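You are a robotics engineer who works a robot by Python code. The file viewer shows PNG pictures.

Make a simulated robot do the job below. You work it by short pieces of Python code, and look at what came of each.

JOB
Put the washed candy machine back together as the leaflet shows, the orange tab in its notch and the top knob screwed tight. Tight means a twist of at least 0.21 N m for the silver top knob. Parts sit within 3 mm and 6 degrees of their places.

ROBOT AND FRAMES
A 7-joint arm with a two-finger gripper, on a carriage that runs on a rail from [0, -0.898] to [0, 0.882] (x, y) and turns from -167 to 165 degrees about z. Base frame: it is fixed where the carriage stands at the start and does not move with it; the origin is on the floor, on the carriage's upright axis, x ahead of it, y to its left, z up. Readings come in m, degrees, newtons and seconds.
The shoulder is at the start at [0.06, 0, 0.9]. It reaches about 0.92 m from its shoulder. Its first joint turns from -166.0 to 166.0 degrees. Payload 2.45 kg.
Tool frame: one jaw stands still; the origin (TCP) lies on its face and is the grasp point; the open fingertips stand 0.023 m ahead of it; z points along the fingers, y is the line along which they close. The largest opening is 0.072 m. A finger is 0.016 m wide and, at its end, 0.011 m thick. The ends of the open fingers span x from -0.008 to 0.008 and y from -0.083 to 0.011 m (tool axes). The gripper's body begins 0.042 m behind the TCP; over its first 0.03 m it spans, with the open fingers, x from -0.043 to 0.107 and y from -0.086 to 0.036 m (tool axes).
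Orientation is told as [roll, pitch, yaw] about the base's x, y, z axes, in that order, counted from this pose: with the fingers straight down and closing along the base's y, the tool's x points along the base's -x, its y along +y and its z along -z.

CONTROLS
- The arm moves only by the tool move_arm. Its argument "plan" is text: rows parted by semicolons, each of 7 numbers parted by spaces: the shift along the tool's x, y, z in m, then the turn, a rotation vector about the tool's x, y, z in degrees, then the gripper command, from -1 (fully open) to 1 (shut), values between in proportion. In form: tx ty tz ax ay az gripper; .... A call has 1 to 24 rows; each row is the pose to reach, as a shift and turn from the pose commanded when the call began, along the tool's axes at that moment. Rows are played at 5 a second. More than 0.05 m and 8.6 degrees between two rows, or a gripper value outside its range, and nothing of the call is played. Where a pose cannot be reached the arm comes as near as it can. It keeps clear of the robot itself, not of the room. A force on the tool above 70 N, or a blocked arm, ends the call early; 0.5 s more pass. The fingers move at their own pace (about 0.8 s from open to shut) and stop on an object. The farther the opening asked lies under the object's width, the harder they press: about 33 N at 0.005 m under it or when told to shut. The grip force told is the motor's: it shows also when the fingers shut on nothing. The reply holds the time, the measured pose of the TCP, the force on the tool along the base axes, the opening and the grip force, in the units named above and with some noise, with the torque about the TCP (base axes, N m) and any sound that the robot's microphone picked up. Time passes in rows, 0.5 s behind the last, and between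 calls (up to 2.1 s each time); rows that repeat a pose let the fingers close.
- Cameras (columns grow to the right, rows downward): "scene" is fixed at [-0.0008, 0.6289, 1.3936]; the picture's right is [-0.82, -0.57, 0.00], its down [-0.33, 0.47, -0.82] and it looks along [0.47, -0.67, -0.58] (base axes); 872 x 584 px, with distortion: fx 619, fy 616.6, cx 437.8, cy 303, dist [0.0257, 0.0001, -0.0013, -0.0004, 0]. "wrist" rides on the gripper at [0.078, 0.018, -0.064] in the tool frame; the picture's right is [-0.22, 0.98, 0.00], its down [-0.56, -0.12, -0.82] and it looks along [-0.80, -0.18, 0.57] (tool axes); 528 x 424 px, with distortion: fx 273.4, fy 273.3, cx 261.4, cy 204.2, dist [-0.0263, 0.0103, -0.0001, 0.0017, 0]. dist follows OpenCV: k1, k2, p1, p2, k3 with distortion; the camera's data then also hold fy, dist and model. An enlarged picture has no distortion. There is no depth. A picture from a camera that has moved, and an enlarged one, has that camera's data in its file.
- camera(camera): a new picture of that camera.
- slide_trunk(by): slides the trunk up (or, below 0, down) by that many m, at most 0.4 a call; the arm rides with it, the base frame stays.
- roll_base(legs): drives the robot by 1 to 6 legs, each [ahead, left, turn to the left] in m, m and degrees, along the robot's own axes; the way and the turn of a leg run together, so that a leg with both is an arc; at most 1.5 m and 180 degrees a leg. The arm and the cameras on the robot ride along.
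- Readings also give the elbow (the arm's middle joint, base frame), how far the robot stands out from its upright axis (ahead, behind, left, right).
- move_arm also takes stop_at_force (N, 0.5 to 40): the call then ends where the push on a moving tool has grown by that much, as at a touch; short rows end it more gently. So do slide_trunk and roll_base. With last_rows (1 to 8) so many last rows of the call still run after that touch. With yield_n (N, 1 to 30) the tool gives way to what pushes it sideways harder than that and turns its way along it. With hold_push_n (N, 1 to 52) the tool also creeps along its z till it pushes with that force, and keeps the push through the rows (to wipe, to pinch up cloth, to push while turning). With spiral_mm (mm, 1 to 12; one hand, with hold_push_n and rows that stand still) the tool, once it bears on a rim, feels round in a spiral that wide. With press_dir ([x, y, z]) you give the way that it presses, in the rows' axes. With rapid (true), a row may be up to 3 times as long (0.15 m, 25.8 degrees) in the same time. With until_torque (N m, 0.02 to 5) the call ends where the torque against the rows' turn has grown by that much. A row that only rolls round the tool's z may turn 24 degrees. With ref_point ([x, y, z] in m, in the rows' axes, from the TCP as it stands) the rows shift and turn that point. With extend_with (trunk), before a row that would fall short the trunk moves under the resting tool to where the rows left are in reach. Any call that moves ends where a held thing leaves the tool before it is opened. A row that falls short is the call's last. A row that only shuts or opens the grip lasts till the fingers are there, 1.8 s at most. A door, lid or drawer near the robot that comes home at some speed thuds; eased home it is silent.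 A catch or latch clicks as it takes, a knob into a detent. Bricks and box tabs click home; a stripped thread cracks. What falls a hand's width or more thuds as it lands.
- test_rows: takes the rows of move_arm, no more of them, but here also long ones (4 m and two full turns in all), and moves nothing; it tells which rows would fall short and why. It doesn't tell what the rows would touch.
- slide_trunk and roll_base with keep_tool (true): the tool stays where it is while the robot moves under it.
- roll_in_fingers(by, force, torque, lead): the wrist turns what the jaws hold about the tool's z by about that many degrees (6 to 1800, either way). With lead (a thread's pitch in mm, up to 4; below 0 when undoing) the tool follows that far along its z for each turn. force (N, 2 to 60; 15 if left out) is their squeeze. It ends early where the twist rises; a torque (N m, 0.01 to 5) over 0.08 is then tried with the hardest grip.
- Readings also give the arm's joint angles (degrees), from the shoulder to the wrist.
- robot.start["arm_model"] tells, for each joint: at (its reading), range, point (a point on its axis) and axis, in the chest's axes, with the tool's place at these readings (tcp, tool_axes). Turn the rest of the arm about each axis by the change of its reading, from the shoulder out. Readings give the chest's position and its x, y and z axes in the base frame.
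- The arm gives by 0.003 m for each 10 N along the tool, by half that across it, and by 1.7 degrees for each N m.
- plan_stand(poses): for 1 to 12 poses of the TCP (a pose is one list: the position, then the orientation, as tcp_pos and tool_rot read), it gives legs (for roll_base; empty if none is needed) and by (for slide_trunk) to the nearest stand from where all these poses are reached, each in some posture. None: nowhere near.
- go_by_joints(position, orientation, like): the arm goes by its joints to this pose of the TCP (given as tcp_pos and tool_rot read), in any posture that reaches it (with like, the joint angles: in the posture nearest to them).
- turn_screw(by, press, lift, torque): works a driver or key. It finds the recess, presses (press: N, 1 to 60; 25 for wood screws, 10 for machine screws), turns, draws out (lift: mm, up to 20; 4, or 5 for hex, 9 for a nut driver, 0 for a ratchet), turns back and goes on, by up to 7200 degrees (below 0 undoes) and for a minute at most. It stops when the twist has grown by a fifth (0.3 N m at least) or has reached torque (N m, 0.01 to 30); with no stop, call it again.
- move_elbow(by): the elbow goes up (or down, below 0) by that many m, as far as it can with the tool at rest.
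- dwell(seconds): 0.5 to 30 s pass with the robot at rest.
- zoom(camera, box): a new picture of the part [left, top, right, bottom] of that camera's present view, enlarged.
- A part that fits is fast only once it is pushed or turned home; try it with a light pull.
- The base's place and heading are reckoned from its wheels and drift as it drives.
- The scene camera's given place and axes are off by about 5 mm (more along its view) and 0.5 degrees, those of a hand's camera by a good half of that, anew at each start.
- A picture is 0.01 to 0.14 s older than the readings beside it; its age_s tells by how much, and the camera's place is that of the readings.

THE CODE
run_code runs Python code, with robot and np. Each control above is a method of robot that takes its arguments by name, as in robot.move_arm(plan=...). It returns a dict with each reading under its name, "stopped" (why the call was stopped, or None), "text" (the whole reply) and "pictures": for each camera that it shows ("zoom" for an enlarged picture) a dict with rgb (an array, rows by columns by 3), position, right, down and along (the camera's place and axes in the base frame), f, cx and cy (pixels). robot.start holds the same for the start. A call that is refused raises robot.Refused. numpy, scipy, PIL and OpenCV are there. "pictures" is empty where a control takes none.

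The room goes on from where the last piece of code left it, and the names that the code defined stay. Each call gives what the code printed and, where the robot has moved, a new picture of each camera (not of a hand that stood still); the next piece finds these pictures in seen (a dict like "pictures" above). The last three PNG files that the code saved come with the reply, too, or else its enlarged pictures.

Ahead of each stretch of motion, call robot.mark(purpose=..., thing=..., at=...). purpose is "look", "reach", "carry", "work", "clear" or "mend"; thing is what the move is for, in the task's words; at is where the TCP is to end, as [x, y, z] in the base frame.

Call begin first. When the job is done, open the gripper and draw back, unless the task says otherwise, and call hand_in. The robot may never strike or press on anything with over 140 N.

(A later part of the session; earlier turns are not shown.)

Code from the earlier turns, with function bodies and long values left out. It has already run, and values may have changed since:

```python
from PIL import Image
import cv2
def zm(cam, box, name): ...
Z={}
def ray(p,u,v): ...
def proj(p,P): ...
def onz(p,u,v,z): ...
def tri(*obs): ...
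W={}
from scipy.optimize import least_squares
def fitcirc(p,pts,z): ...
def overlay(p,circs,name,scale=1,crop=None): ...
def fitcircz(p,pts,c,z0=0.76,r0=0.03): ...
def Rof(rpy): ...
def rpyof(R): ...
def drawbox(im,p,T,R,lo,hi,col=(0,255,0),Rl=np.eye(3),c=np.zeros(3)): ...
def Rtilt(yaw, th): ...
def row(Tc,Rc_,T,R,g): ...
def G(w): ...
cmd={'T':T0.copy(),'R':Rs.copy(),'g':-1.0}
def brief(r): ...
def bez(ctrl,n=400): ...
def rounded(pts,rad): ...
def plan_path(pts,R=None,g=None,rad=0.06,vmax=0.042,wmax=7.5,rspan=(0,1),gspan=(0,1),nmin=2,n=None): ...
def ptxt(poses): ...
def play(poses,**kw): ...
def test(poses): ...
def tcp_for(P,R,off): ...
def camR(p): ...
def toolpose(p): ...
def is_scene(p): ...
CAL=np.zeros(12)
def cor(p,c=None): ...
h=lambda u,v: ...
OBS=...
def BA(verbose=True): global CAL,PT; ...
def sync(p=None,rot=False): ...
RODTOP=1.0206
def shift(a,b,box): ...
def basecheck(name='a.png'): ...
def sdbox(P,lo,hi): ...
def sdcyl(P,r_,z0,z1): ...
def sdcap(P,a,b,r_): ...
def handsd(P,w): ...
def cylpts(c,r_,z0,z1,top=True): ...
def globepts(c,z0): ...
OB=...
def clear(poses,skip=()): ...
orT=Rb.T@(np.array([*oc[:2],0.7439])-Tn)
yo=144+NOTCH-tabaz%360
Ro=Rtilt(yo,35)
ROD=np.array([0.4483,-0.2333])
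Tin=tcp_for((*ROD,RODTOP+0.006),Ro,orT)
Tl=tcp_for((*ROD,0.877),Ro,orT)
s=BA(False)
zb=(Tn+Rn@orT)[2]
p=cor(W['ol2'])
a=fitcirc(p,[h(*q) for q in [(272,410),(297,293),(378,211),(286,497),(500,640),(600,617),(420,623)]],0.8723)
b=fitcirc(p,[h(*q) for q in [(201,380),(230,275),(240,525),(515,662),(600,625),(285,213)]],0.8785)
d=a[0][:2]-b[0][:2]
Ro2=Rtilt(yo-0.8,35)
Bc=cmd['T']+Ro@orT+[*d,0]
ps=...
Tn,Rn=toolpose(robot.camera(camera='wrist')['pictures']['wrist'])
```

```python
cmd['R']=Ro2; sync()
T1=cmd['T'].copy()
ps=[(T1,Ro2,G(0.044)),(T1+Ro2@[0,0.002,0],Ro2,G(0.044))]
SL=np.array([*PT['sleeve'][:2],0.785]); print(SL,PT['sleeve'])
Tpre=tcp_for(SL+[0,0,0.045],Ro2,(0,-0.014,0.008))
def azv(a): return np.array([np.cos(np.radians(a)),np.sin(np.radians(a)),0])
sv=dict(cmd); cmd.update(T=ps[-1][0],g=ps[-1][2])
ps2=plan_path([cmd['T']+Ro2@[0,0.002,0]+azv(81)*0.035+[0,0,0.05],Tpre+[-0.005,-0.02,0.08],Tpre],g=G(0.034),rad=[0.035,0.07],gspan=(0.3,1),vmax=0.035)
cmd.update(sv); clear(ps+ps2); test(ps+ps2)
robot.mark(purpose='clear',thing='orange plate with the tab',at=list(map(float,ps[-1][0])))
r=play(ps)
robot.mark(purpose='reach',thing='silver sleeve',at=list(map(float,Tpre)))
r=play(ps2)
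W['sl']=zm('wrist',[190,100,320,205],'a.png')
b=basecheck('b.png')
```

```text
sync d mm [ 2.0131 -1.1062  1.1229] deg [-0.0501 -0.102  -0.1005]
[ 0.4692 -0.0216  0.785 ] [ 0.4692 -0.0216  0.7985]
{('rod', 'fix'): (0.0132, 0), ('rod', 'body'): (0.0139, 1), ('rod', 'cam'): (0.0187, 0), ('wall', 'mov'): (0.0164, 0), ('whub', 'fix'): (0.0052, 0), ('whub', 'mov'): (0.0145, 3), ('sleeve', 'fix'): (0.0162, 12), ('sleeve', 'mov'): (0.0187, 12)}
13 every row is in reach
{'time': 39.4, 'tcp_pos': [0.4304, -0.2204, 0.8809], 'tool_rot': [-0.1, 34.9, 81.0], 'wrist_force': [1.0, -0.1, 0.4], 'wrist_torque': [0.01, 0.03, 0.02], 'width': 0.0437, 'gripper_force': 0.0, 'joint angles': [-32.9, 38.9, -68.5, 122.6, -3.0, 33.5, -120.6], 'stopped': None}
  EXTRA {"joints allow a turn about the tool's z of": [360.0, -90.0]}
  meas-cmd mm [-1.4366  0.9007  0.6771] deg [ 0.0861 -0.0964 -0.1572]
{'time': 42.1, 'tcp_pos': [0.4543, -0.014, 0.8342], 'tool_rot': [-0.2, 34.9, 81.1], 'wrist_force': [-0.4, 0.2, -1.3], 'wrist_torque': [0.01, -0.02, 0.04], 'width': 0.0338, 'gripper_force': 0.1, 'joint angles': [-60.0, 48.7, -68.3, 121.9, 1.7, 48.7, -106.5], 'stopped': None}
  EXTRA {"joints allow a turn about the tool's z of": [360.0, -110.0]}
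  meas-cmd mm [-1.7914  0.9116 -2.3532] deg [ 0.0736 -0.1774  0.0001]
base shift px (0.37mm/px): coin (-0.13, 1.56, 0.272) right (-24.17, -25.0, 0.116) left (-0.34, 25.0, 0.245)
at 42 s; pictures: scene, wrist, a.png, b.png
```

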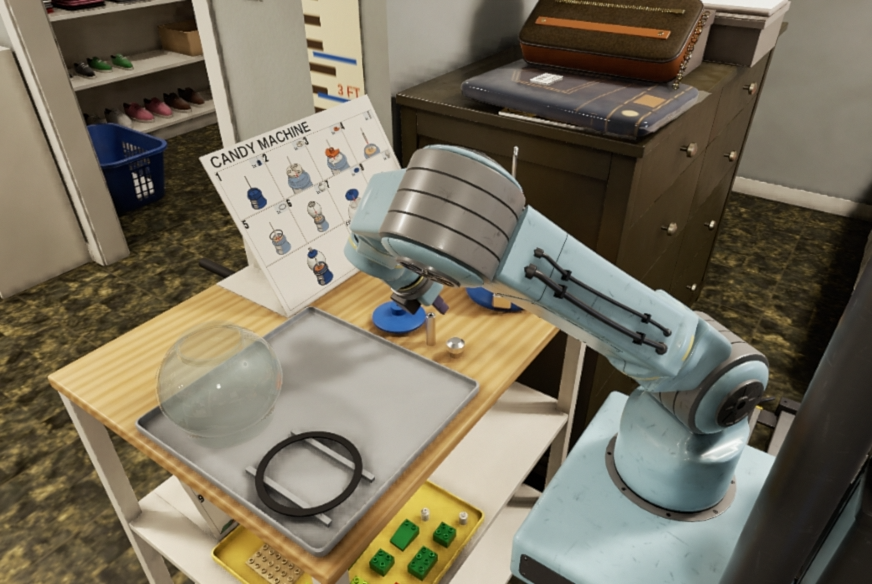

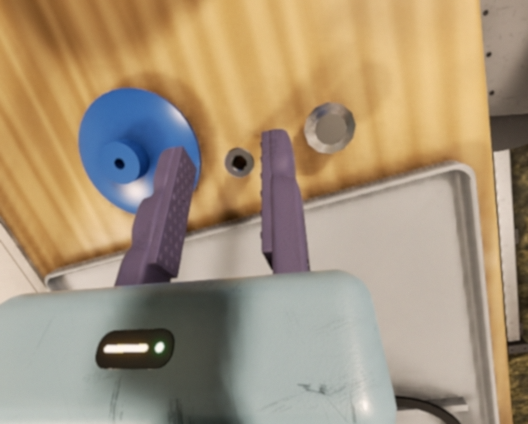

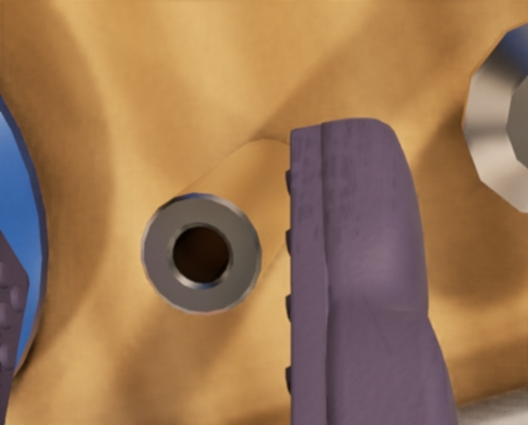

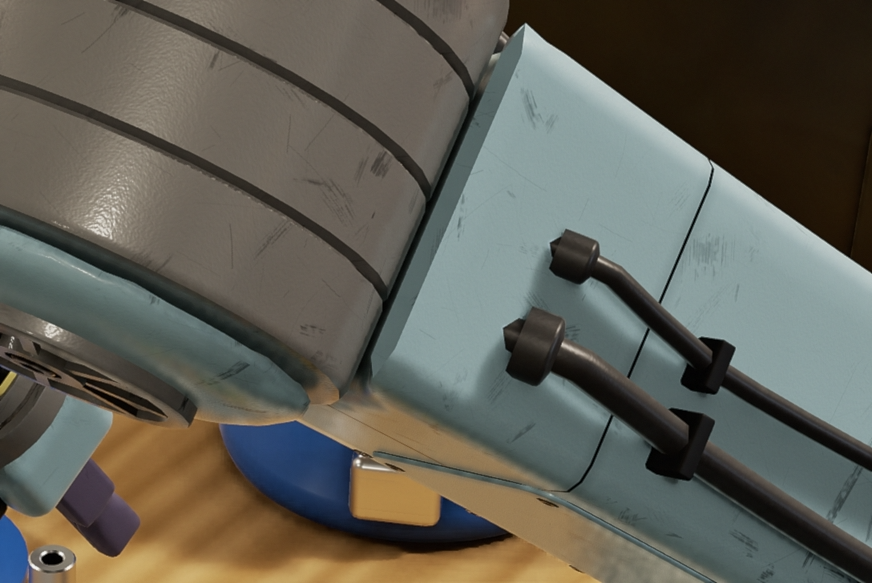

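```python
W['lid2']=zm('wrist',[60,80,220,220],'b.png'); W['kn']=zm('wrist',[285,85,385,170],'c.png')
p=cor(W['sl']); sc=fitcirc(p,[(141,253),(262,255),(201,193),(202,315)],0.7985)[0]; print(sc)
sync()
Tg=tcp_for((*sc[:2],0.7855),Ro2,(0,-0.0085,0.008))
ps=plan_path([Tg+Ro2@[0,0.0045,0]+[0,0,0.004],Tg],vmax=0.014,rad=0.012)
ps+=[(Tg,Ro2,G(0.006))]*2
clear(ps)
assert np.linalg.norm(sc[:2]-SL[:2])<0.003
robot.mark(purpose='reach',thing='silver sleeve',at=list(map(float,Tg)))
r=play(ps)
W['sg']=zm('wrist',[190,120,290,200],'a.png')
print(toolpose(W['sg'])[0]-Tg)
```

```text
[ 0.4685 -0.0223  0.0079]
sync d mm [-2.7439  0.0185 -1.8969] deg [-0.0355 -0.1733 -0.1316]
{('sleeve', 'fix'): (0.0018, 7), ('sleeve', 'mov'): (-0.0054, 7), ('knob', 'fix'): (0.0114, 4)}
{'time': 44.5, 'tcp_pos': [0.4618, -0.0148, 0.7928], 'tool_rot': [-0.3, 34.9, 81.0], 'wrist_force': [0.2, 0.0, -0.5], 'wrist_torque': [0.0, -0.03, 0.01], 'width': 0.0144, 'gripper_force': 28.5, 'joint angles': [-55.9, 52.4, -62.5, 121.7, 6.2, 43.4, -104.2], 'stopped': None}
  EXTRA {'mean force': [0.18, -0.01, 0.33], "joints allow a turn about the tool's z of": [360.0, -120.0]}
  meas-cmd mm [0.959  1.6575 0.7468] deg [ 0.0608 -0.2584 -0.0426]
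[0.001  0.0012 0.0012]
at 45 s; pictures: scene, wrist, b.png, c.png, a.png
```

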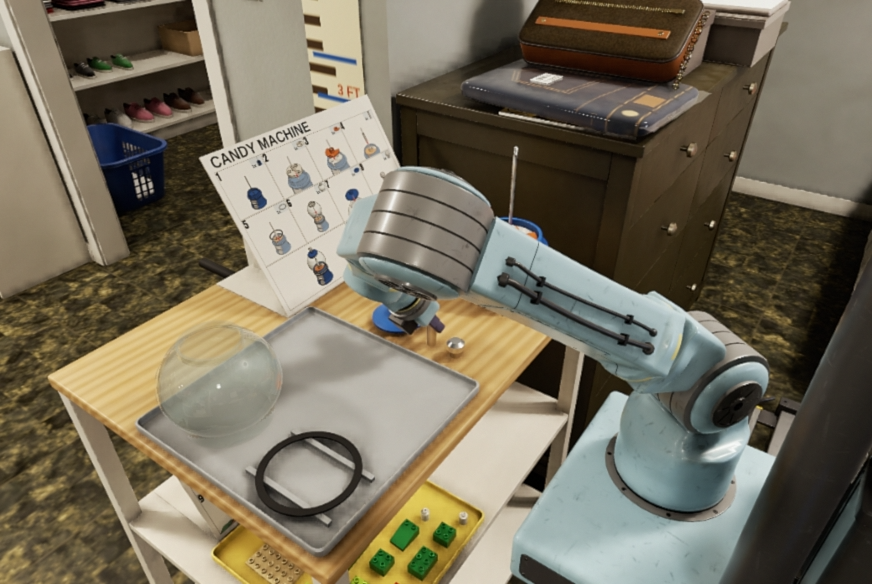

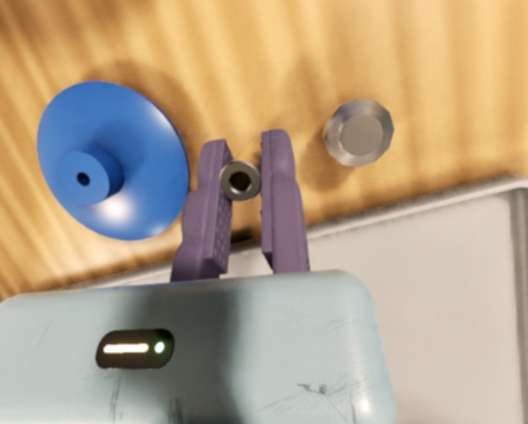

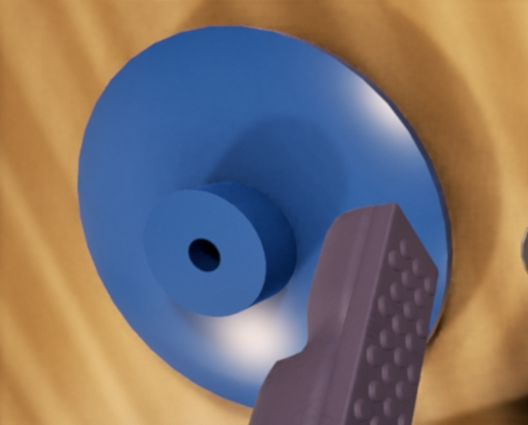

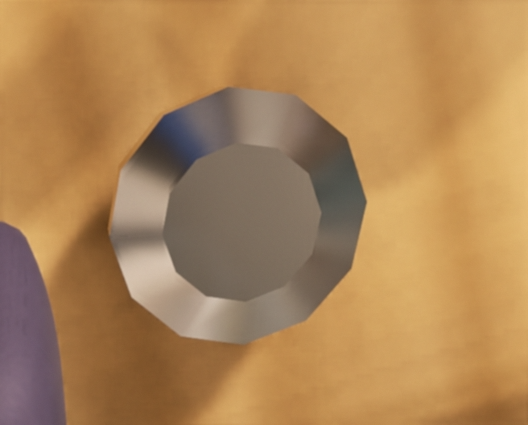

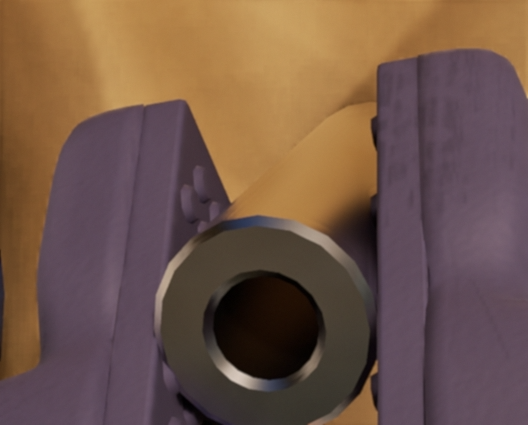

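```python
p=cor(W['sg']); Tn,Rn=toolpose(W['sg'])
st=fitcirc(p,[(155,320),(376,335),(260,215),(185,245),(345,250),(350,405)],0.798)[0]; print(st, onz(p,265,331,0.7985))
Pb=np.array([onz(p,u,v,0.7398)[:2] for u,v in [(373,102),(355,102),(335,108),(322,117)]]); print(np.linalg.norm(Pb-st[:2],axis=1))
slT=Ro2.T@(np.array([*st[:2],0.7398])-Tn); print(slT)
sync()
ROD=np.array([0.4485,-0.2327])
Th=tcp_for((*ROD,RODTOP+0.006),Ro2,slT)
ps=plan_path([cmd['T']+[0,0,0.13],(Th[0]+0.005,-0.10,Th[2]+0.03),Th+[0,0,0.022],Th],rad=[0.08,0.09,0.025])
clear(ps,skip=('sleeve',)); test(ps)
for T,_,_ in ps[-8:]: print(T+Ro2@slT-[*ROD,RODTOP])
robot.mark(purpose='carry',thing='silver sleeve',at=list(map(float,tcp_for((*ROD,0.873),Ro2,slT))))
r=play(ps)
W['sh']=zm('wrist',[190,120,290,200],'a.png')
Z['sh']=zm('scene',[475,90,560,170],'b.png')
print(toolpose(W['sh'])[0]-Th)
```

```text
[ 0.4681 -0.0217  0.0079] [ 0.4681 -0.0216  0.7985]
[0.008  0.0081 0.0083 0.0083]
[-0.0263 -0.0072  0.0469]
sync d mm [0.9742 1.1588 1.2196] deg [ 0.012  -0.1635 -0.095 ]
{('knob', 'fix'): (0.015, 0)}
14 every row is in reach
[ 0.0124  0.1695 -0.0592]
[ 0.0096  0.1518 -0.0234]
[0.0067 0.1275 0.008 ]
[0.004  0.0936 0.0284]
[0.0021 0.0541 0.0314]
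[0.0008 0.02   0.029 ]
[0.0001 0.0017 0.0172]
[0.    0.    0.006]
{'time': 47.8, 'tcp_pos': [0.442, -0.2295, 1.0789], 'tool_rot': [-0.3, 34.9, 81.0], 'wrist_force': [0.0, 0.2, -0.7], 'wrist_torque': [-0.02, 0.04, -0.01], 'width': 0.0139, 'gripper_force': 28.7, 'joint angles': [-42.7, 25.3, -82.6, 100.4, -25.9, 69.7, -133.0], 'stopped': None}
  EXTRA {"joints allow a turn about the tool's z of": [360.0, -50.0]}
  meas-cmd mm [-0.2318 -3.1813 -1.1728] deg [ 0.0608 -0.2584 -0.0426]
[-0.0006 -0.0017 -0.0011]
at 48 s; pictures: scene, wrist, a.png, b.png
```

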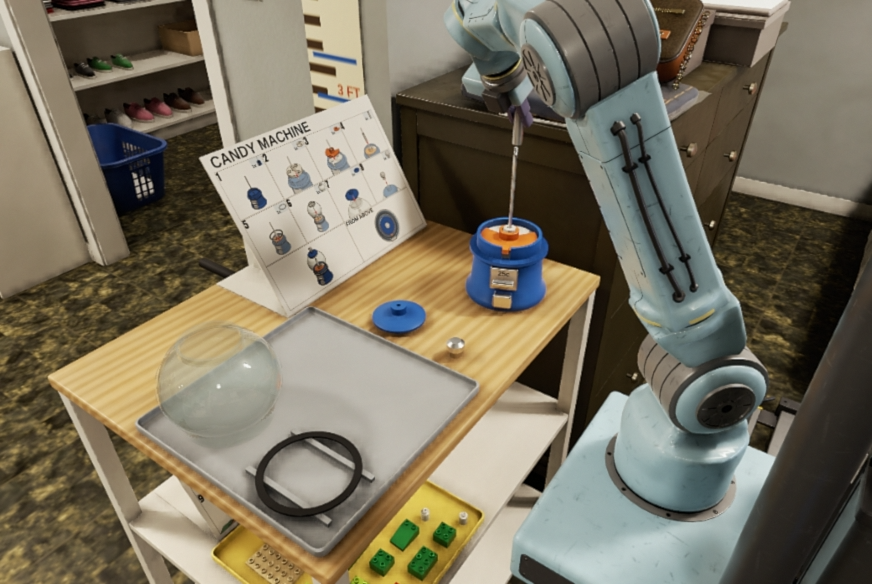

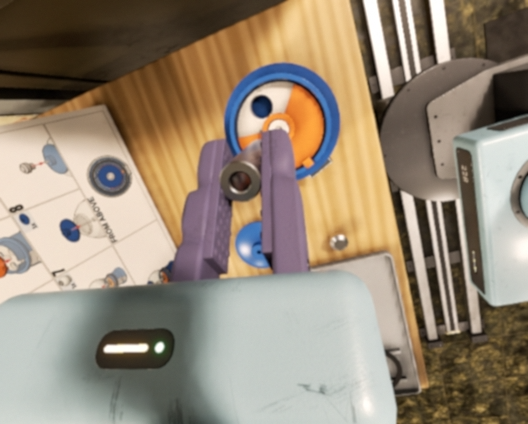

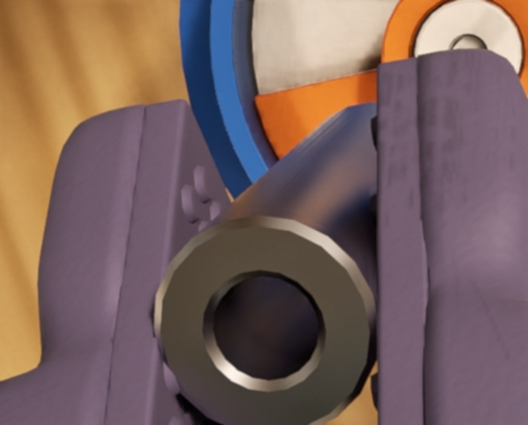

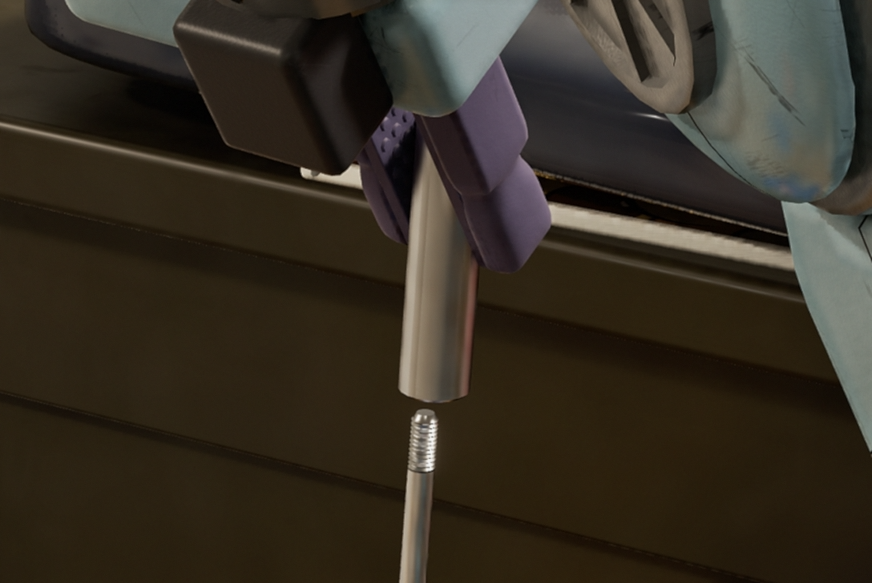

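```python
Tn,Rn=toolpose(W['sh'])
rt=onz(cor(W['oh2']),245,213.5,1.0205); sb=Tn+Rn@slT; print('rod',rt,'sleeve',sb,Tn+Ro2@slT)
p=cor(W['sh']); print('hub on base',onz(p,468,52,0.8728)); print('top',fitcirc(p,[(154,320),(376,335),(260,216),(185,245),(345,250),(350,405)],sb[2]+0.0582)[0])
p=cor(Z['sh']); print('scene pred rod',proj(p,rt),'obs (425,412); sleeve',proj(p,sb),'obs(433.5,390)')
Z['sh2']=zm('scene',[500,125,535,160],'b.png')
b=basecheck('a.png')
```

```text
rod [ 0.4484 -0.2321  1.0205] sleeve [ 0.4481 -0.2344  1.0255] [ 0.4479 -0.2344  1.0255]
hub on base [ 0.4484 -0.2329  0.8728]
top [ 0.4479 -0.2343  0.008 ]
scene pred rod [[421.5255 413.8654]] obs (425,412); sleeve [[429.4635 389.3395]] obs(433.5,390)
base shift px (0.37mm/px): coin (-0.01, 0.0, 0.999) right (-0.03, 0.35, 0.998) left (0.01, 0.02, 0.999)
at 48 s; pictures: b.png, a.png
```

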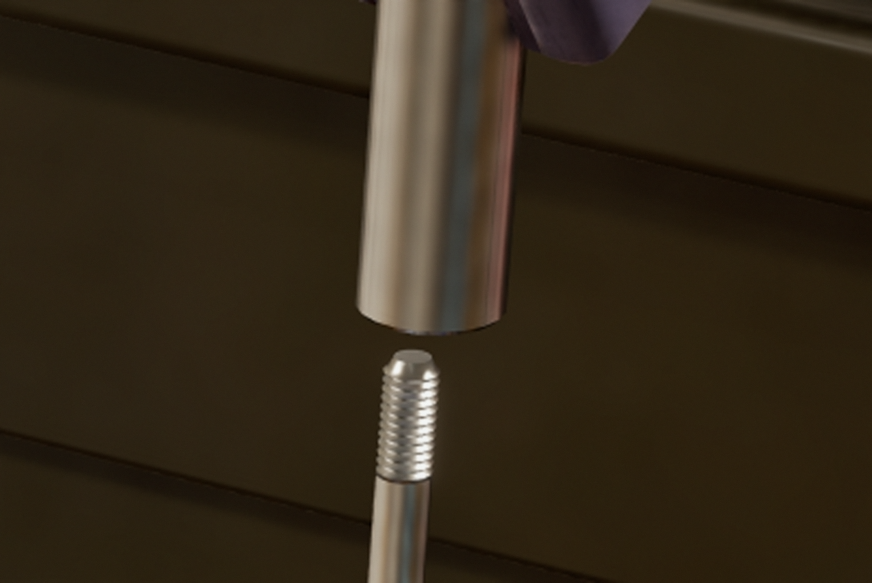

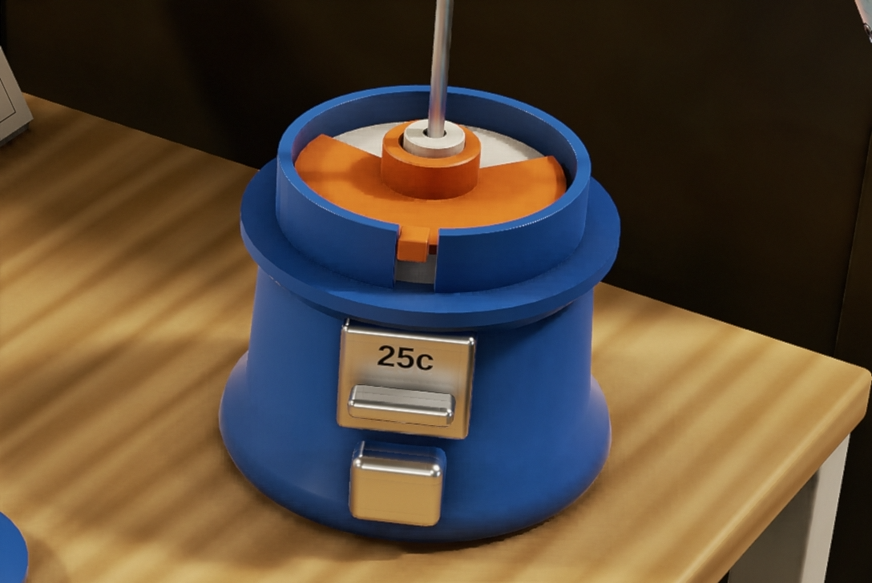

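```python
sync()
Ta=cmd['T']+[0.0006,0.0020,0]
dzs=[-.001,-.003,-.005,-.007,-.009,-.012,-.016,-.021,-.031,-.051,-.071,-.091,-.111,-.131,-.141,-.146,-.149,-.151,-.1525]
ps=[(Ta+[0.0005*d/0.15,-0.0005*d/0.15,d],Ro2,cmd['g']) for d in dzs]
clear(ps)
r=play(ps,stop_at_force=8)
Tn,Rn=toolpose(robot.camera(camera='wrist')['pictures']['wrist']); print(Tn+Rn@slT,rpyof(Rn))
Z['t']=zm('scene',[455,160,575,270],'b.png')
```

```text
sync d mm [-0.5957 -1.6507 -1.1131] deg [-0.0325 -0.179  -0.0822]
{('rod', 'fix'): (0.0044, 9), ('rod', 'mov'): (-0.0047, 18), ('rod', 'body'): (0.0111, 12), ('rod', 'flange'): (0.0172, 15), ('rod', 'brk'): (0.0129, 18), ('rod', 'cam'): (0.0158, 18)}
{'time': 49.5, 'tcp_pos': [0.4441, -0.2252, 1.0735], 'tool_rot': [-0.3, 34.9, 81.0], 'wrist_force': [0.7, 0.1, -0.2], 'wrist_torque': [0.03, -0.01, -0.01], 'width': 0.0139, 'gripper_force': 28.6, 'joint angles': [-42.7, 25.5, -82.0, 100.8, -25.7, 69.2, -132.2], 'stopped': "stopped in row 6: the force on the tool changed by as much as was asked; the commanded pose now lies on the row's line, as far along as the tool got"}
  EXTRA {"joints allow a turn about the tool's z of": [360.0, -50.0], 'stopped in row 6': "the force on the tool changed by as much as was asked; the commanded pose now lies on the row's line, as far along as the tool got"}
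time: 49.5
tcp_pos: [0.4441, -0.2252, 1.0735]
tool_rot: [-0.3, 34.9, 81.0]
wrist_force: [0.7, 0.1, -0.2]
wrist_torque: [0.03, -0.01, -0.01]
width: 0.0139
gripper_force: 28.6
joint angles: [-42.7, 25.5, -82.0, 100.8, -25.7, 69.2, -132.2]
elbow: [0.2189, 0.093, 1.2647]
joints allow a turn about the tool's z of: [360.0, -50.0]
trunk travel left (down, up): [-0.383, 0.207]
robot x, y, heading: [0.0, 0.0006, -0.3]
stands out: [0.53, 0.228, 1.092, 1.108]
chest position: [-0.0007, -0.0008, 0.8992]
chest axes: [[1.0, 0.0, 0.0], [0.0, 1.0, 0.0], [0.0, 0.0, 1.0]]
stopped in row 6: the force on the tool changed by as much as was asked; the commanded pose now lies on the row's line, as far along as the tool got
[ 0.4496 -0.2298  1.0209] [-0.0337 35.0087 81.115 ]
at 49 s; pictures: scene, wrist, b.png
```

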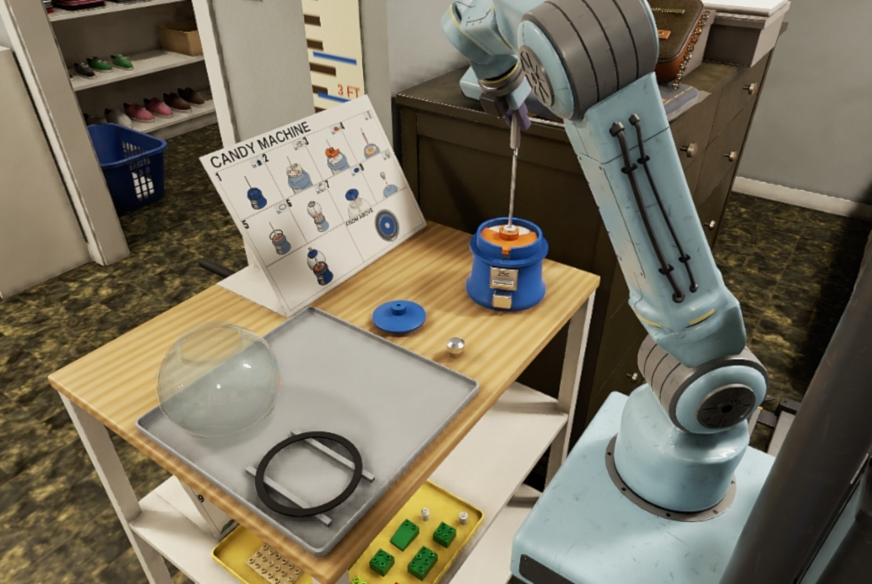

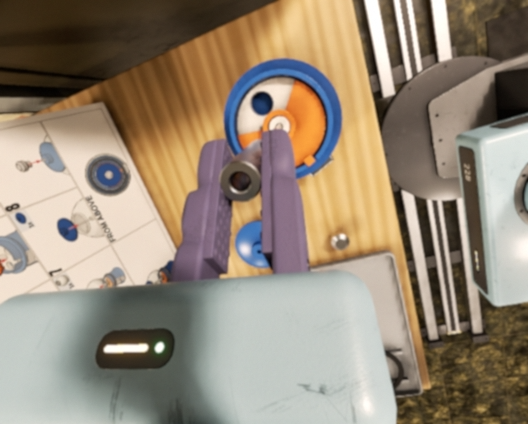

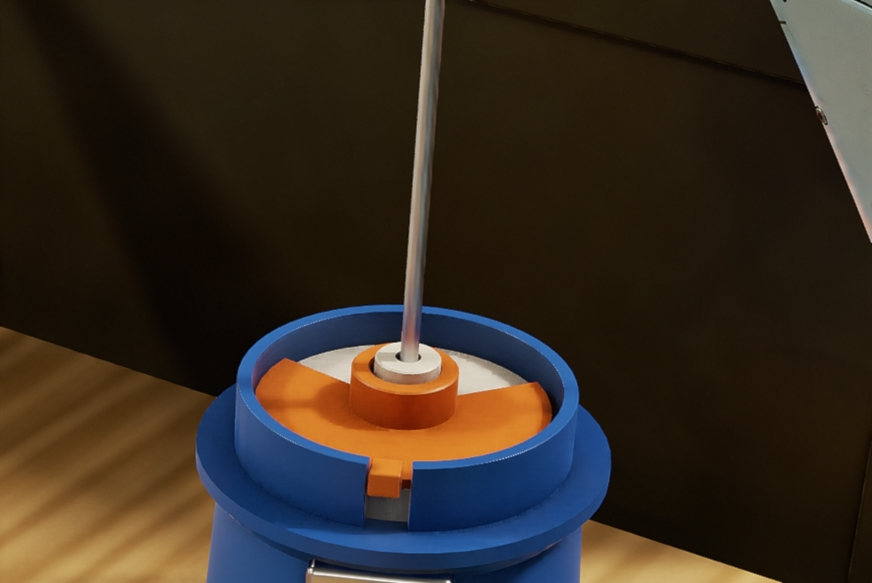

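```python
W['sh3']=zm('wrist',[190,120,290,200],'a.png')
Z['sh3']=zm('scene',[500,125,535,160],'b.png')
print(shift(W['sh'],W['sh3'],(180,230,360,395)), shift(Z['sh2'],Z['sh3'],(360,400,460,540)))
Tn,Rn=toolpose(W['sh3']); print(Tn,Tn+Rn@slT, Ta)
```

```text
(-0.33, 0.26, 0.993) (0.02, 0.02, 0.997)
[ 0.4433 -0.2234  1.0744] [ 0.4496 -0.2298  1.0209] [ 0.4422 -0.226   1.079 ]
at 49 s; pictures: a.png, b.png
```

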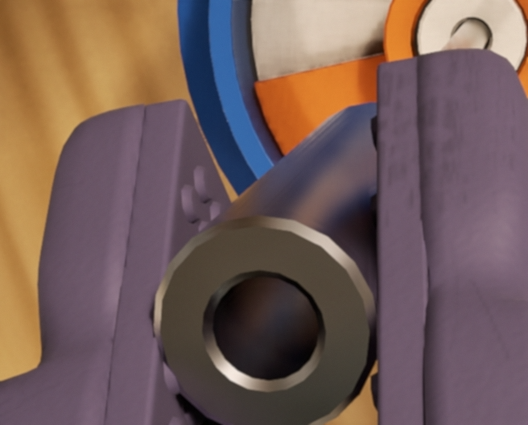

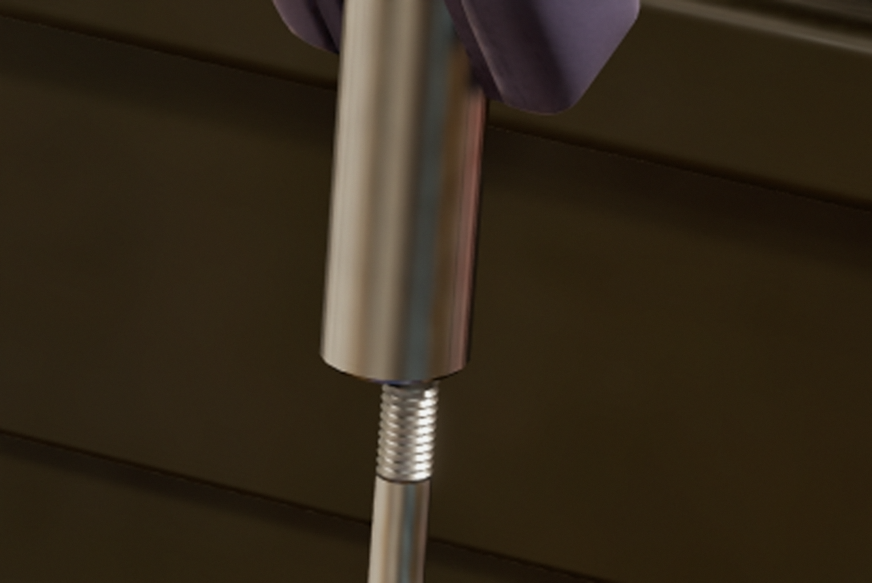

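```python
cmd['T']=Tn-np.array([0.0005,0.0012,0]); cmd['R']=Ro2   # best guess of the commanded pose
Ta=cmd['T']+[-0.0004,-0.0015,0]
dzs=[.0005,0,-.0015,-.003,-.005,-.008,-.012,-.016,-.02]
ps=[(Ta+[0,0,d],Ro2,cmd['g']) for d in dzs]
robot.mark(purpose='mend',thing='silver sleeve',at=list(map(float,ps[-1][0])))
r=play(ps,stop_at_force=6)
Tn,Rn=toolpose(robot.camera(camera='wrist')['pictures']['wrist']); print(Tn+Rn@slT,rpyof(Rn),Tn-ps[-1][0])
Z['sh3']=zm('scene',[490,115,545,175],'b.png')
```

```text
{'time': 51.9, 'tcp_pos': [0.443, -0.2254, 1.0613], 'tool_rot': [-0.3, 34.9, 81.0], 'wrist_force': [0.0, -0.1, 0.3], 'wrist_torque': [0.0, 0.01, 0.01], 'width': 0.0146, 'gripper_force': 28.6, 'joint angles': [-42.1, 25.8, -81.0, 102.6, -25.0, 66.7, -130.6], 'stopped': "stopped in row 9: the force on the tool changed by as much as was asked; the commanded pose now lies on the row's line, as far along as the tool got"}
  EXTRA {"joints allow a turn about the tool's z of": [360.0, -50.0], 'stopped in row 9': "the force on the tool changed by as much as was asked; the commanded pose now lies on the row's line, as far along as the tool got"}
time: 51.9
tcp_pos: [0.443, -0.2254, 1.0613]
tool_rot: [-0.3, 34.9, 81.0]
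wrist_force: [0.0, -0.1, 0.3]
wrist_torque: [0.0, 0.01, 0.01]
width: 0.0146
gripper_force: 28.6
joint angles: [-42.1, 25.8, -81.0, 102.6, -25.0, 66.7, -130.6]
elbow: [0.216, 0.0941, 1.2629]
joints allow a turn about the tool's z of: [360.0, -50.0]
trunk travel left (down, up): [-0.383, 0.207]
robot x, y, heading: [0.0, 0.0006, -0.3]
stands out: [0.529, 0.228, 1.092, 1.108]
chest position: [-0.0007, -0.0008, 0.8991]
chest axes: [[1.0, 0.0, 0.0], [0.0, 1.0, 0.0], [0.0, 0.0, 1.0]]
stopped in row 9: the force on the tool changed by as much as was asked; the commanded pose now lies on the row's line, as far along as the tool got
[ 0.4489 -0.2318  1.0084] [-0.2016 34.9354 81.0033] [0.0001 0.0007 0.0075]
at 52 s; pictures: scene, wrist, b.png
```

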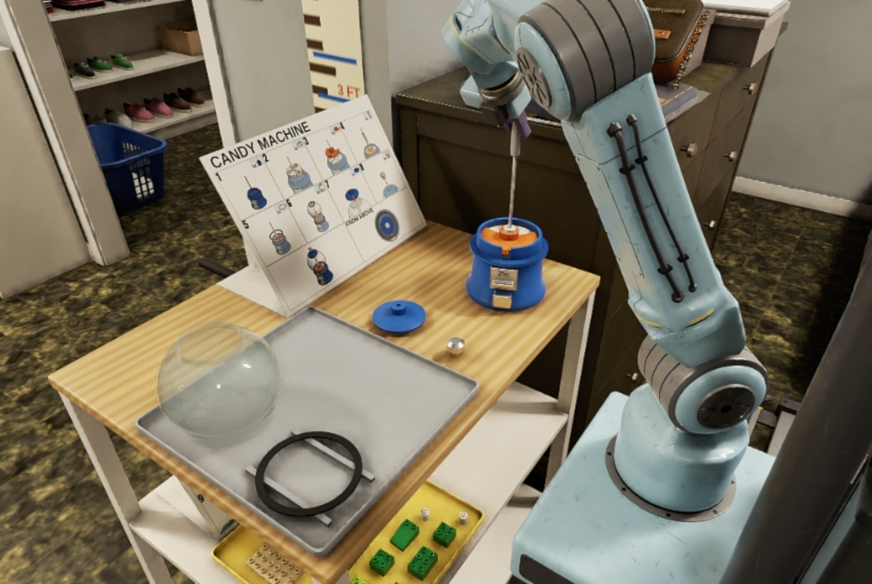

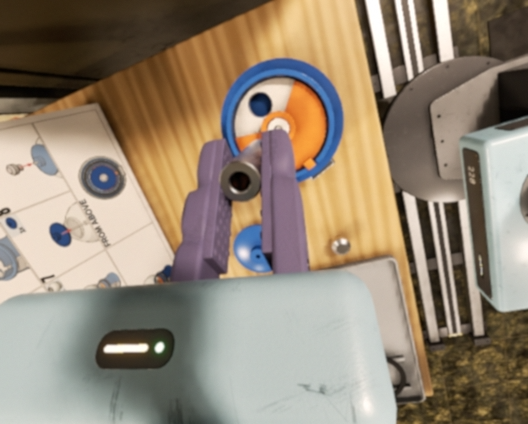

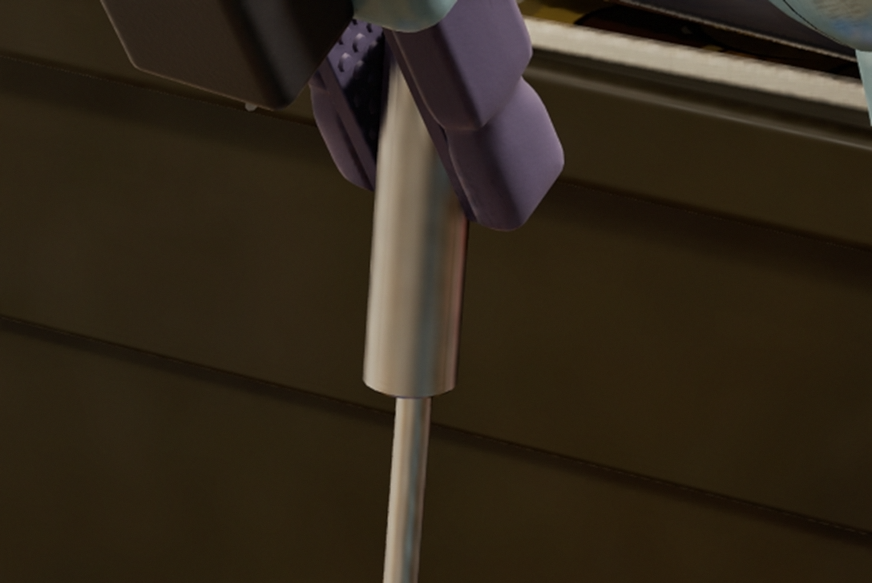

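```python
cmd['T']=np.array([Ta[0],Ta[1],Tn[2]]); cmd['R']=Ro2
Tb=cmd['T']+[-0.0002,-0.0005,0]
dzs=[-.002,-.005,-.010,-.02,-.04,-.06,-.08,-.10,-.12,-.126,-.130,-.133,-.135]
ps=[(Tb+[0,0,d],Ro2,cmd['g']) for d in dzs]
robot.mark(purpose='carry',thing='silver sleeve',at=list(map(float,ps[-1][0])))
r=play(ps,stop_at_force=11)
Tn,Rn=toolpose(robot.camera(camera='wrist')['pictures']['wrist']); print(Tn+Rn@slT,rpyof(Rn),Tn-ps[-1][0])
Z['t']=zm('scene',[455,160,575,270],'b.png')
```

```text
{'time': 58.1, 'tcp_pos': [0.4425, -0.2264, 0.9268], 'tool_rot': [-0.3, 34.9, 81.1], 'wrist_force': [-0.4, 0.6, 0.2], 'wrist_torque': [-0.01, -0.02, -0.04], 'width': 0.0146, 'gripper_force': 28.6, 'joint angles': [-33.4, 33.9, -69.5, 116.9, -12.9, 42.5, -119.3], 'stopped': None}
  EXTRA {"joints allow a turn about the tool's z of": [360.0, -80.0]}
  meas-cmd mm [ 0.3248  0.2351 -0.0878] deg [ 0.061  -0.2583  0.0574]
[ 0.4492 -0.2331  0.8737] [-0.2575 35.0205 81.019 ] [ 0.0006 -0.0001  0.0003]
at 58 s; pictures: scene, wrist, b.png
```

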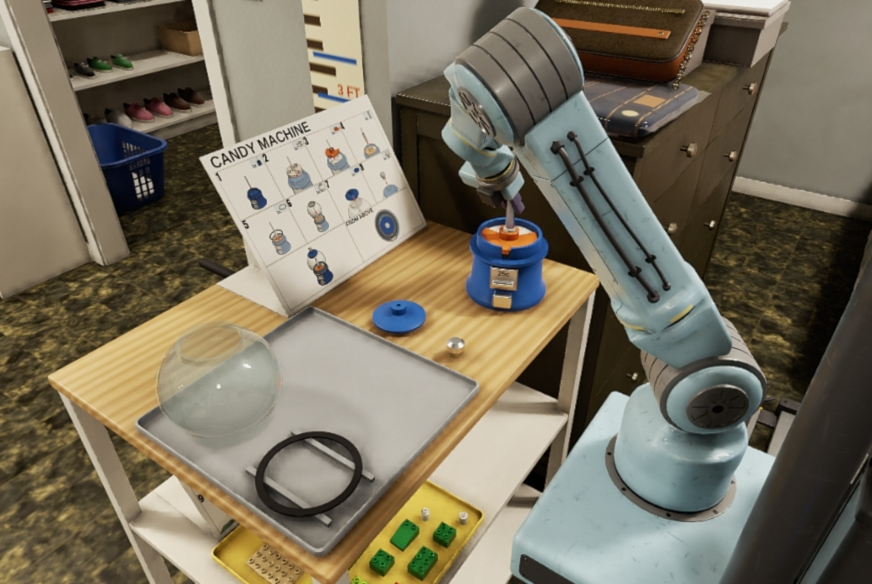

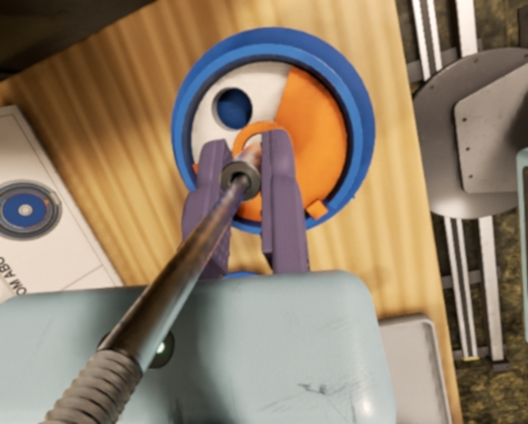

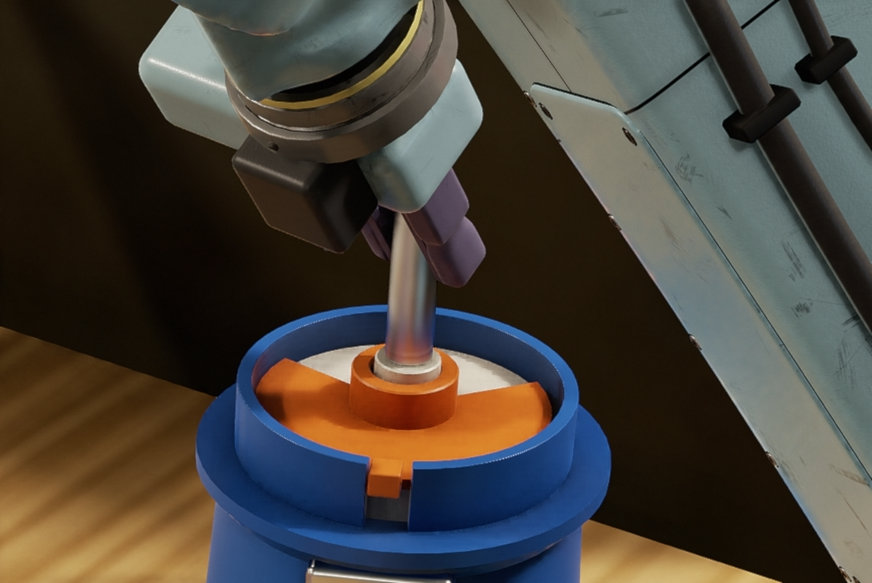

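```python
W['thread']=zm('wrist',[30,310,180,424],'c.png')
W['basetop']=zm('wrist',[150,15,400,245],'b.png')
p=cor(Z['ring'])
ro=fitcirc(p,[(170,315),(689,250),(470,79),(400,487),(250,450),(600,405),(250,163),(620,130)],0.7547)[0]; print(ro)
T1=cmd['T']+[0,0,-0.0007]
ps=[(T1,Ro2,cmd['g']),(T1,Ro2,G(0.024)),(T1+Ro2@[0,0.002,0],Ro2,G(0.024))]
Rr_=Rtilt(85,35)
RG=np.array([*ro[:2],0.7532])+azv(175)*0.0675
Tpre=tcp_for(RG+[0,0,0.04],Rr_,(-0.002,-0.006,0.019))
sv=dict(cmd); cmd.update(T=ps[-1][0],g=ps[-1][2])
ps2=plan_path([cmd['T']+Ro2@[0,0.002,0]+azv(81)*0.10+[0,0,0.01],Tpre+[0,-0.02,0.09],Tpre],R=Rr_,rad=[0.04,0.12])
cmd.update(sv)
OB['sleeve']=cylpts(ROD,.008,.873,.932); OB['whub']=cylpts(ROD,.018,.85,.869)
clear(ps+ps2); test(ps+ps2)
robot.mark(purpose='clear',thing='silver sleeve',at=list(map(float,ps[-1][0])))
r=play(ps)
robot.mark(purpose='reach',thing='black ring',at=list(map(float,Tpre)))
r=play(ps2)
W['rg']=zm('wrist',[20,60,320,290],'a.png')
print(toolpose(W['rg'])[0]-Tpre)
```

```text
[0.4344 0.2969 0.0674]
{('rod', 'fix'): (0.0042, 1), ('rod', 'mov'): (-0.0041, 0), ('rod', 'body'): (0.0102, 0), ('rod', 'flange'): (0.0161, 0), ('rod', 'cam'): (0.0137, 4), ('rod', 'brk'): (0.012, 1), ('sleeve', 'fix'): (-0.0007, 1), ('sleeve', 'mov'): (-0.0053, 0)}
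20 every row is in reach
{'time': 59.1, 'tcp_pos': [0.441, -0.2274, 0.9268], 'tool_rot': [-0.3, 34.9, 81.0], 'wrist_force': [-0.7, -0.1, 0.5], 'wrist_torque': [0.02, -0.03, -0.05], 'width': 0.0244, 'gripper_force': 0.0, 'joint angles': [-33.6, 33.8, -69.6, 117.3, -12.9, 42.0, -119.0], 'stopped': None}
  EXTRA {"joints allow a turn about the tool's z of": [360.0, -80.0]}
  meas-cmd mm [ 0.8013 -1.0704  0.6122] deg [ 0.0608 -0.2584 -0.0426]
{'time': 63.0, 'tcp_pos': [0.3613, 0.3134, 0.807], 'tool_rot': [-0.2, 35.1, 84.6], 'wrist_force': [0.1, 0.3, -0.3], 'wrist_torque': [-0.04, -0.03, -0.01], 'width': 0.0244, 'gripper_force': 0.0, 'joint angles': [-91.8, 58.5, -62.9, 102.0, -0.9, 85.6, -89.0], 'stopped': None}
  EXTRA {"joints allow a turn about the tool's z of": [350.0, -130.0]}
  meas-cmd mm [-0.7137  0.8774 -2.911 ] deg [-0.1144 -0.154  -0.2851]
[-0.0014  0.0005 -0.0007]
at 63 s; pictures: scene, wrist, c.png, b.png, a.png
```

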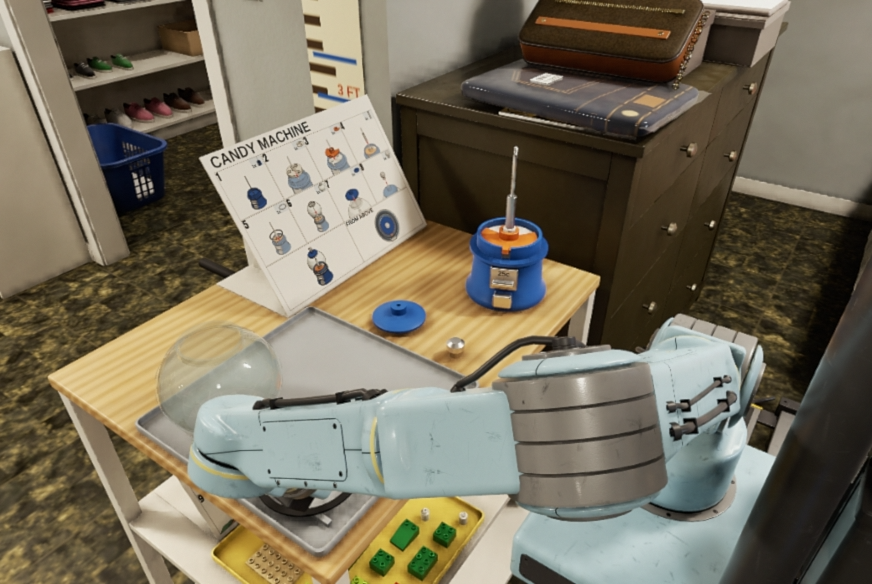

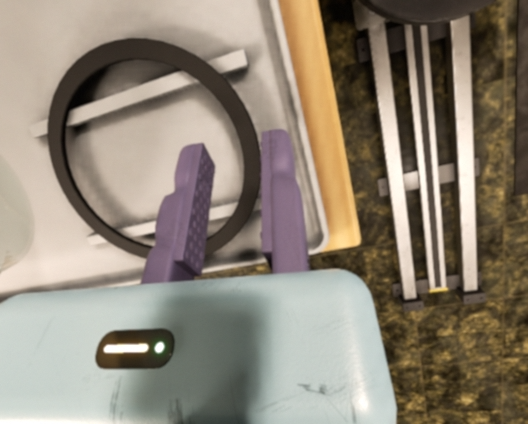

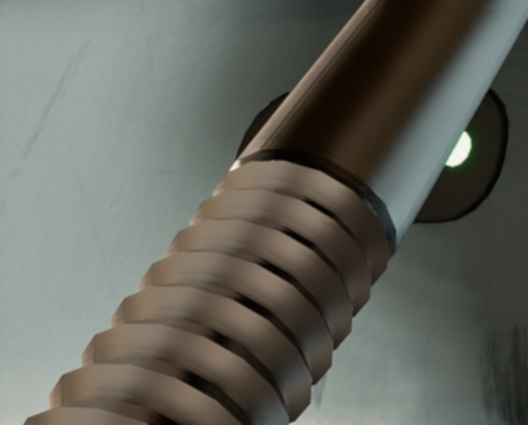

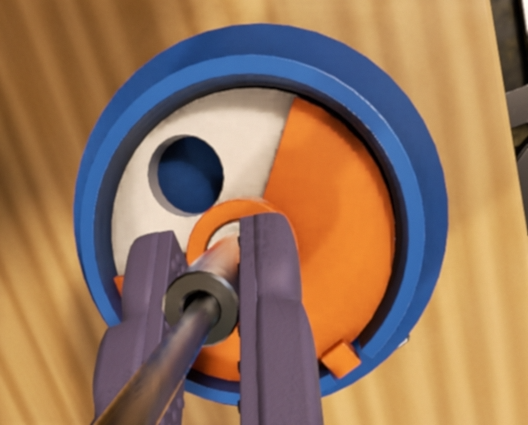

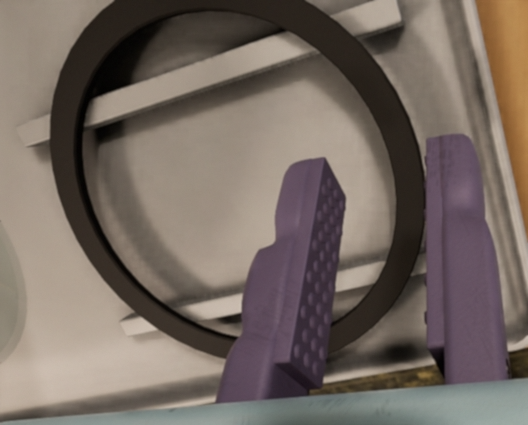

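```python
from scipy.ndimage import map_coordinates, gaussian_filter1d
def circ3(c,r_,t,n=(0,0,1)):
    n=np.array(n,float);n/=np.linalg.norm(n); a=np.cross([0,1,0],n);a/=np.linalg.norm(a);b=np.cross(n,a)
    d=np.cos(t)[:,None]*a+np.sin(t)[:,None]*b; return np.array(c)+r_*d,d
def edges(p,c,r_,sign,span=0.003,n=(0,0,1),th=3,ch=None,N=120):
    g=cv2.GaussianBlur((p['rgb'].astype(float)@(np.array(ch) if ch is not None else np.ones(3)/3)),(0,0),0.8)
    t=np.linspace(0,2*np.pi,N,endpoint=False); out=[]
    A=proj(p,circ3(c,r_-span,t,n)[0]);B=proj(p,circ3(c,r_+span,t,n)[0]); H,Wd=g.shape
    for a,b in zip(A,B):
        if min(*a,*b)<2 or max(a[0],b[0])>Wd-3 or max(a[1],b[1])>H-3: continue
        L=np.linalg.norm(b-a); m=int(L*4)+4; q=a+np.linspace(0,1,m)[:,None]*(b-a)
        d=gaussian_filter1d(map_coordinates(g,[q[:,1],q[:,0]],order=1),2,order=1)*4; d=np.abs(d) if sign==0 else d*sign
        i=d.argmax()
        if d[i]>th and 1<i<m-2: out.append(q[i])
    return np.array(out)
def ringres(p,E,c,r_,outer,n=(0,0,1),tk=0.003):
    n=np.array(n,float);n/=np.linalg.norm(n); o=np.array(p['position'])
    D=np.array(p['along'])+((E[:,0]-p['cx'])/p['f'])[:,None]*p['right']+((E[:,1]-p['cy'])/p['f'])[:,None]*p['down']
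    rs=[]
    for cc in (np.array(c),np.array(c)-tk*n):
        X=o+D*(((cc-o)@n)/(D@n))[:,None]; rs.append(np.linalg.norm(X-cc,axis=1))
    return (np.minimum(*rs) if outer else np.maximum(*rs))-r_
def dots(p,Es,name,sc=1):
    im=cv2.resize(p['rgb'],None,fx=sc,fy=sc,interpolation=cv2.INTER_CUBIC)
    for E in Es:
        for a in (E+.5)*sc-.5: cv2.circle(im,(int(a[0]*16),int(a[1]*16)),16,(0,255,0),-1,cv2.LINE_AA,4)
    Image.fromarray(im).save(name)
W['rg']=zm('wrist',[30,25,300,275],'a.png')
pw=cor(W['rg']); pz=cor(Z['ring']); c0=(0.4344,0.2969,0.7547)
Es=[(p,edges(p,c0,r_,sg,0.004,th=8),sg>0) for p in (pw,pz) for r_,sg in ((0.0675,1),(0.0570,-1))]
f=least_squares(lambda x:np.concatenate([ringres(p,E,x[:3],x[3] if o else x[4],o,tk=x[5]) for p,E,o in Es]),[*c0,.0675,.0575,.003],loss='cauchy',f_scale=0.0002,x_scale=1e-3); print(f.x,np.median(np.abs(f.fun)))
for z in (0.753,0.755):
  f2=least_squares(lambda x:np.concatenate([ringres(p,E,(*x[:2],z),x[2] if o else x[3],o) for p,E,o in Es[:2]]),[*c0[:2],.0675,.0575],loss='cauchy',f_scale=0.0002,x_scale=1e-3); print(z,f2.x*1e3)
  f2=least_squares(lambda x:np.concatenate([ringres(p,E,(*x[:2],z),x[2] if o else x[3],o) for p,E,o in Es[2:]]),[*c0[:2],.0675,.0575],loss='cauchy',f_scale=0.0002,x_scale=1e-3); print(z,'scene',f2.x*1e3)
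dots(pw,[Es[0][1],Es[1][1]],'a.png',2)
pb=cor(Z['base'])
E=edges(pb,(*ROD,0.8624),0.0565,0,0.002,th=4); f3=least_squares(lambda x:ringres(pb,E,(*x[:2],0.8624),x[2],True,tk=0),[*ROD,.0565],loss='cauchy',f_scale=0.0002,x_scale=1e-3); print('wall',f3.x*1e3)
pb=cor(W['basetop'])
E=edges(pb,(*ROD,0.8624),0.0565,-1,0.002,th=2); f3=least_squares(lambda x:ringres(pb,E,(*x[:2],0.8624),x[2],True,tk=0),[*ROD,.0565],loss='cauchy',f_scale=0.0002,x_scale=1e-3); print('wall',f3.x*1e3)
b=basecheck('b.png')
```

```text
[0.4342 0.2969 0.7552 0.068  0.058  0.0028] 0.0001409118445323057
0.753 [436.7611 297.3578  69.2025  59.2879]
0.753 scene [435.664  295.6436  68.1618  58.3063]
0.755 [435.541  297.2083  68.3155  58.5433]
0.755 scene [434.2811 296.6989  67.9466  58.1273]
wall [ 448.6419 -233.5574   57.1251]
wall [ 448.2165 -232.6891   56.8147]
base shift px (0.37mm/px): coin (-0.0, 0.0, 0.998) right (-0.01, 0.02, 1.0) left (0.01, 0.01, 0.999)
at 63 s; pictures: a.png, b.png
```

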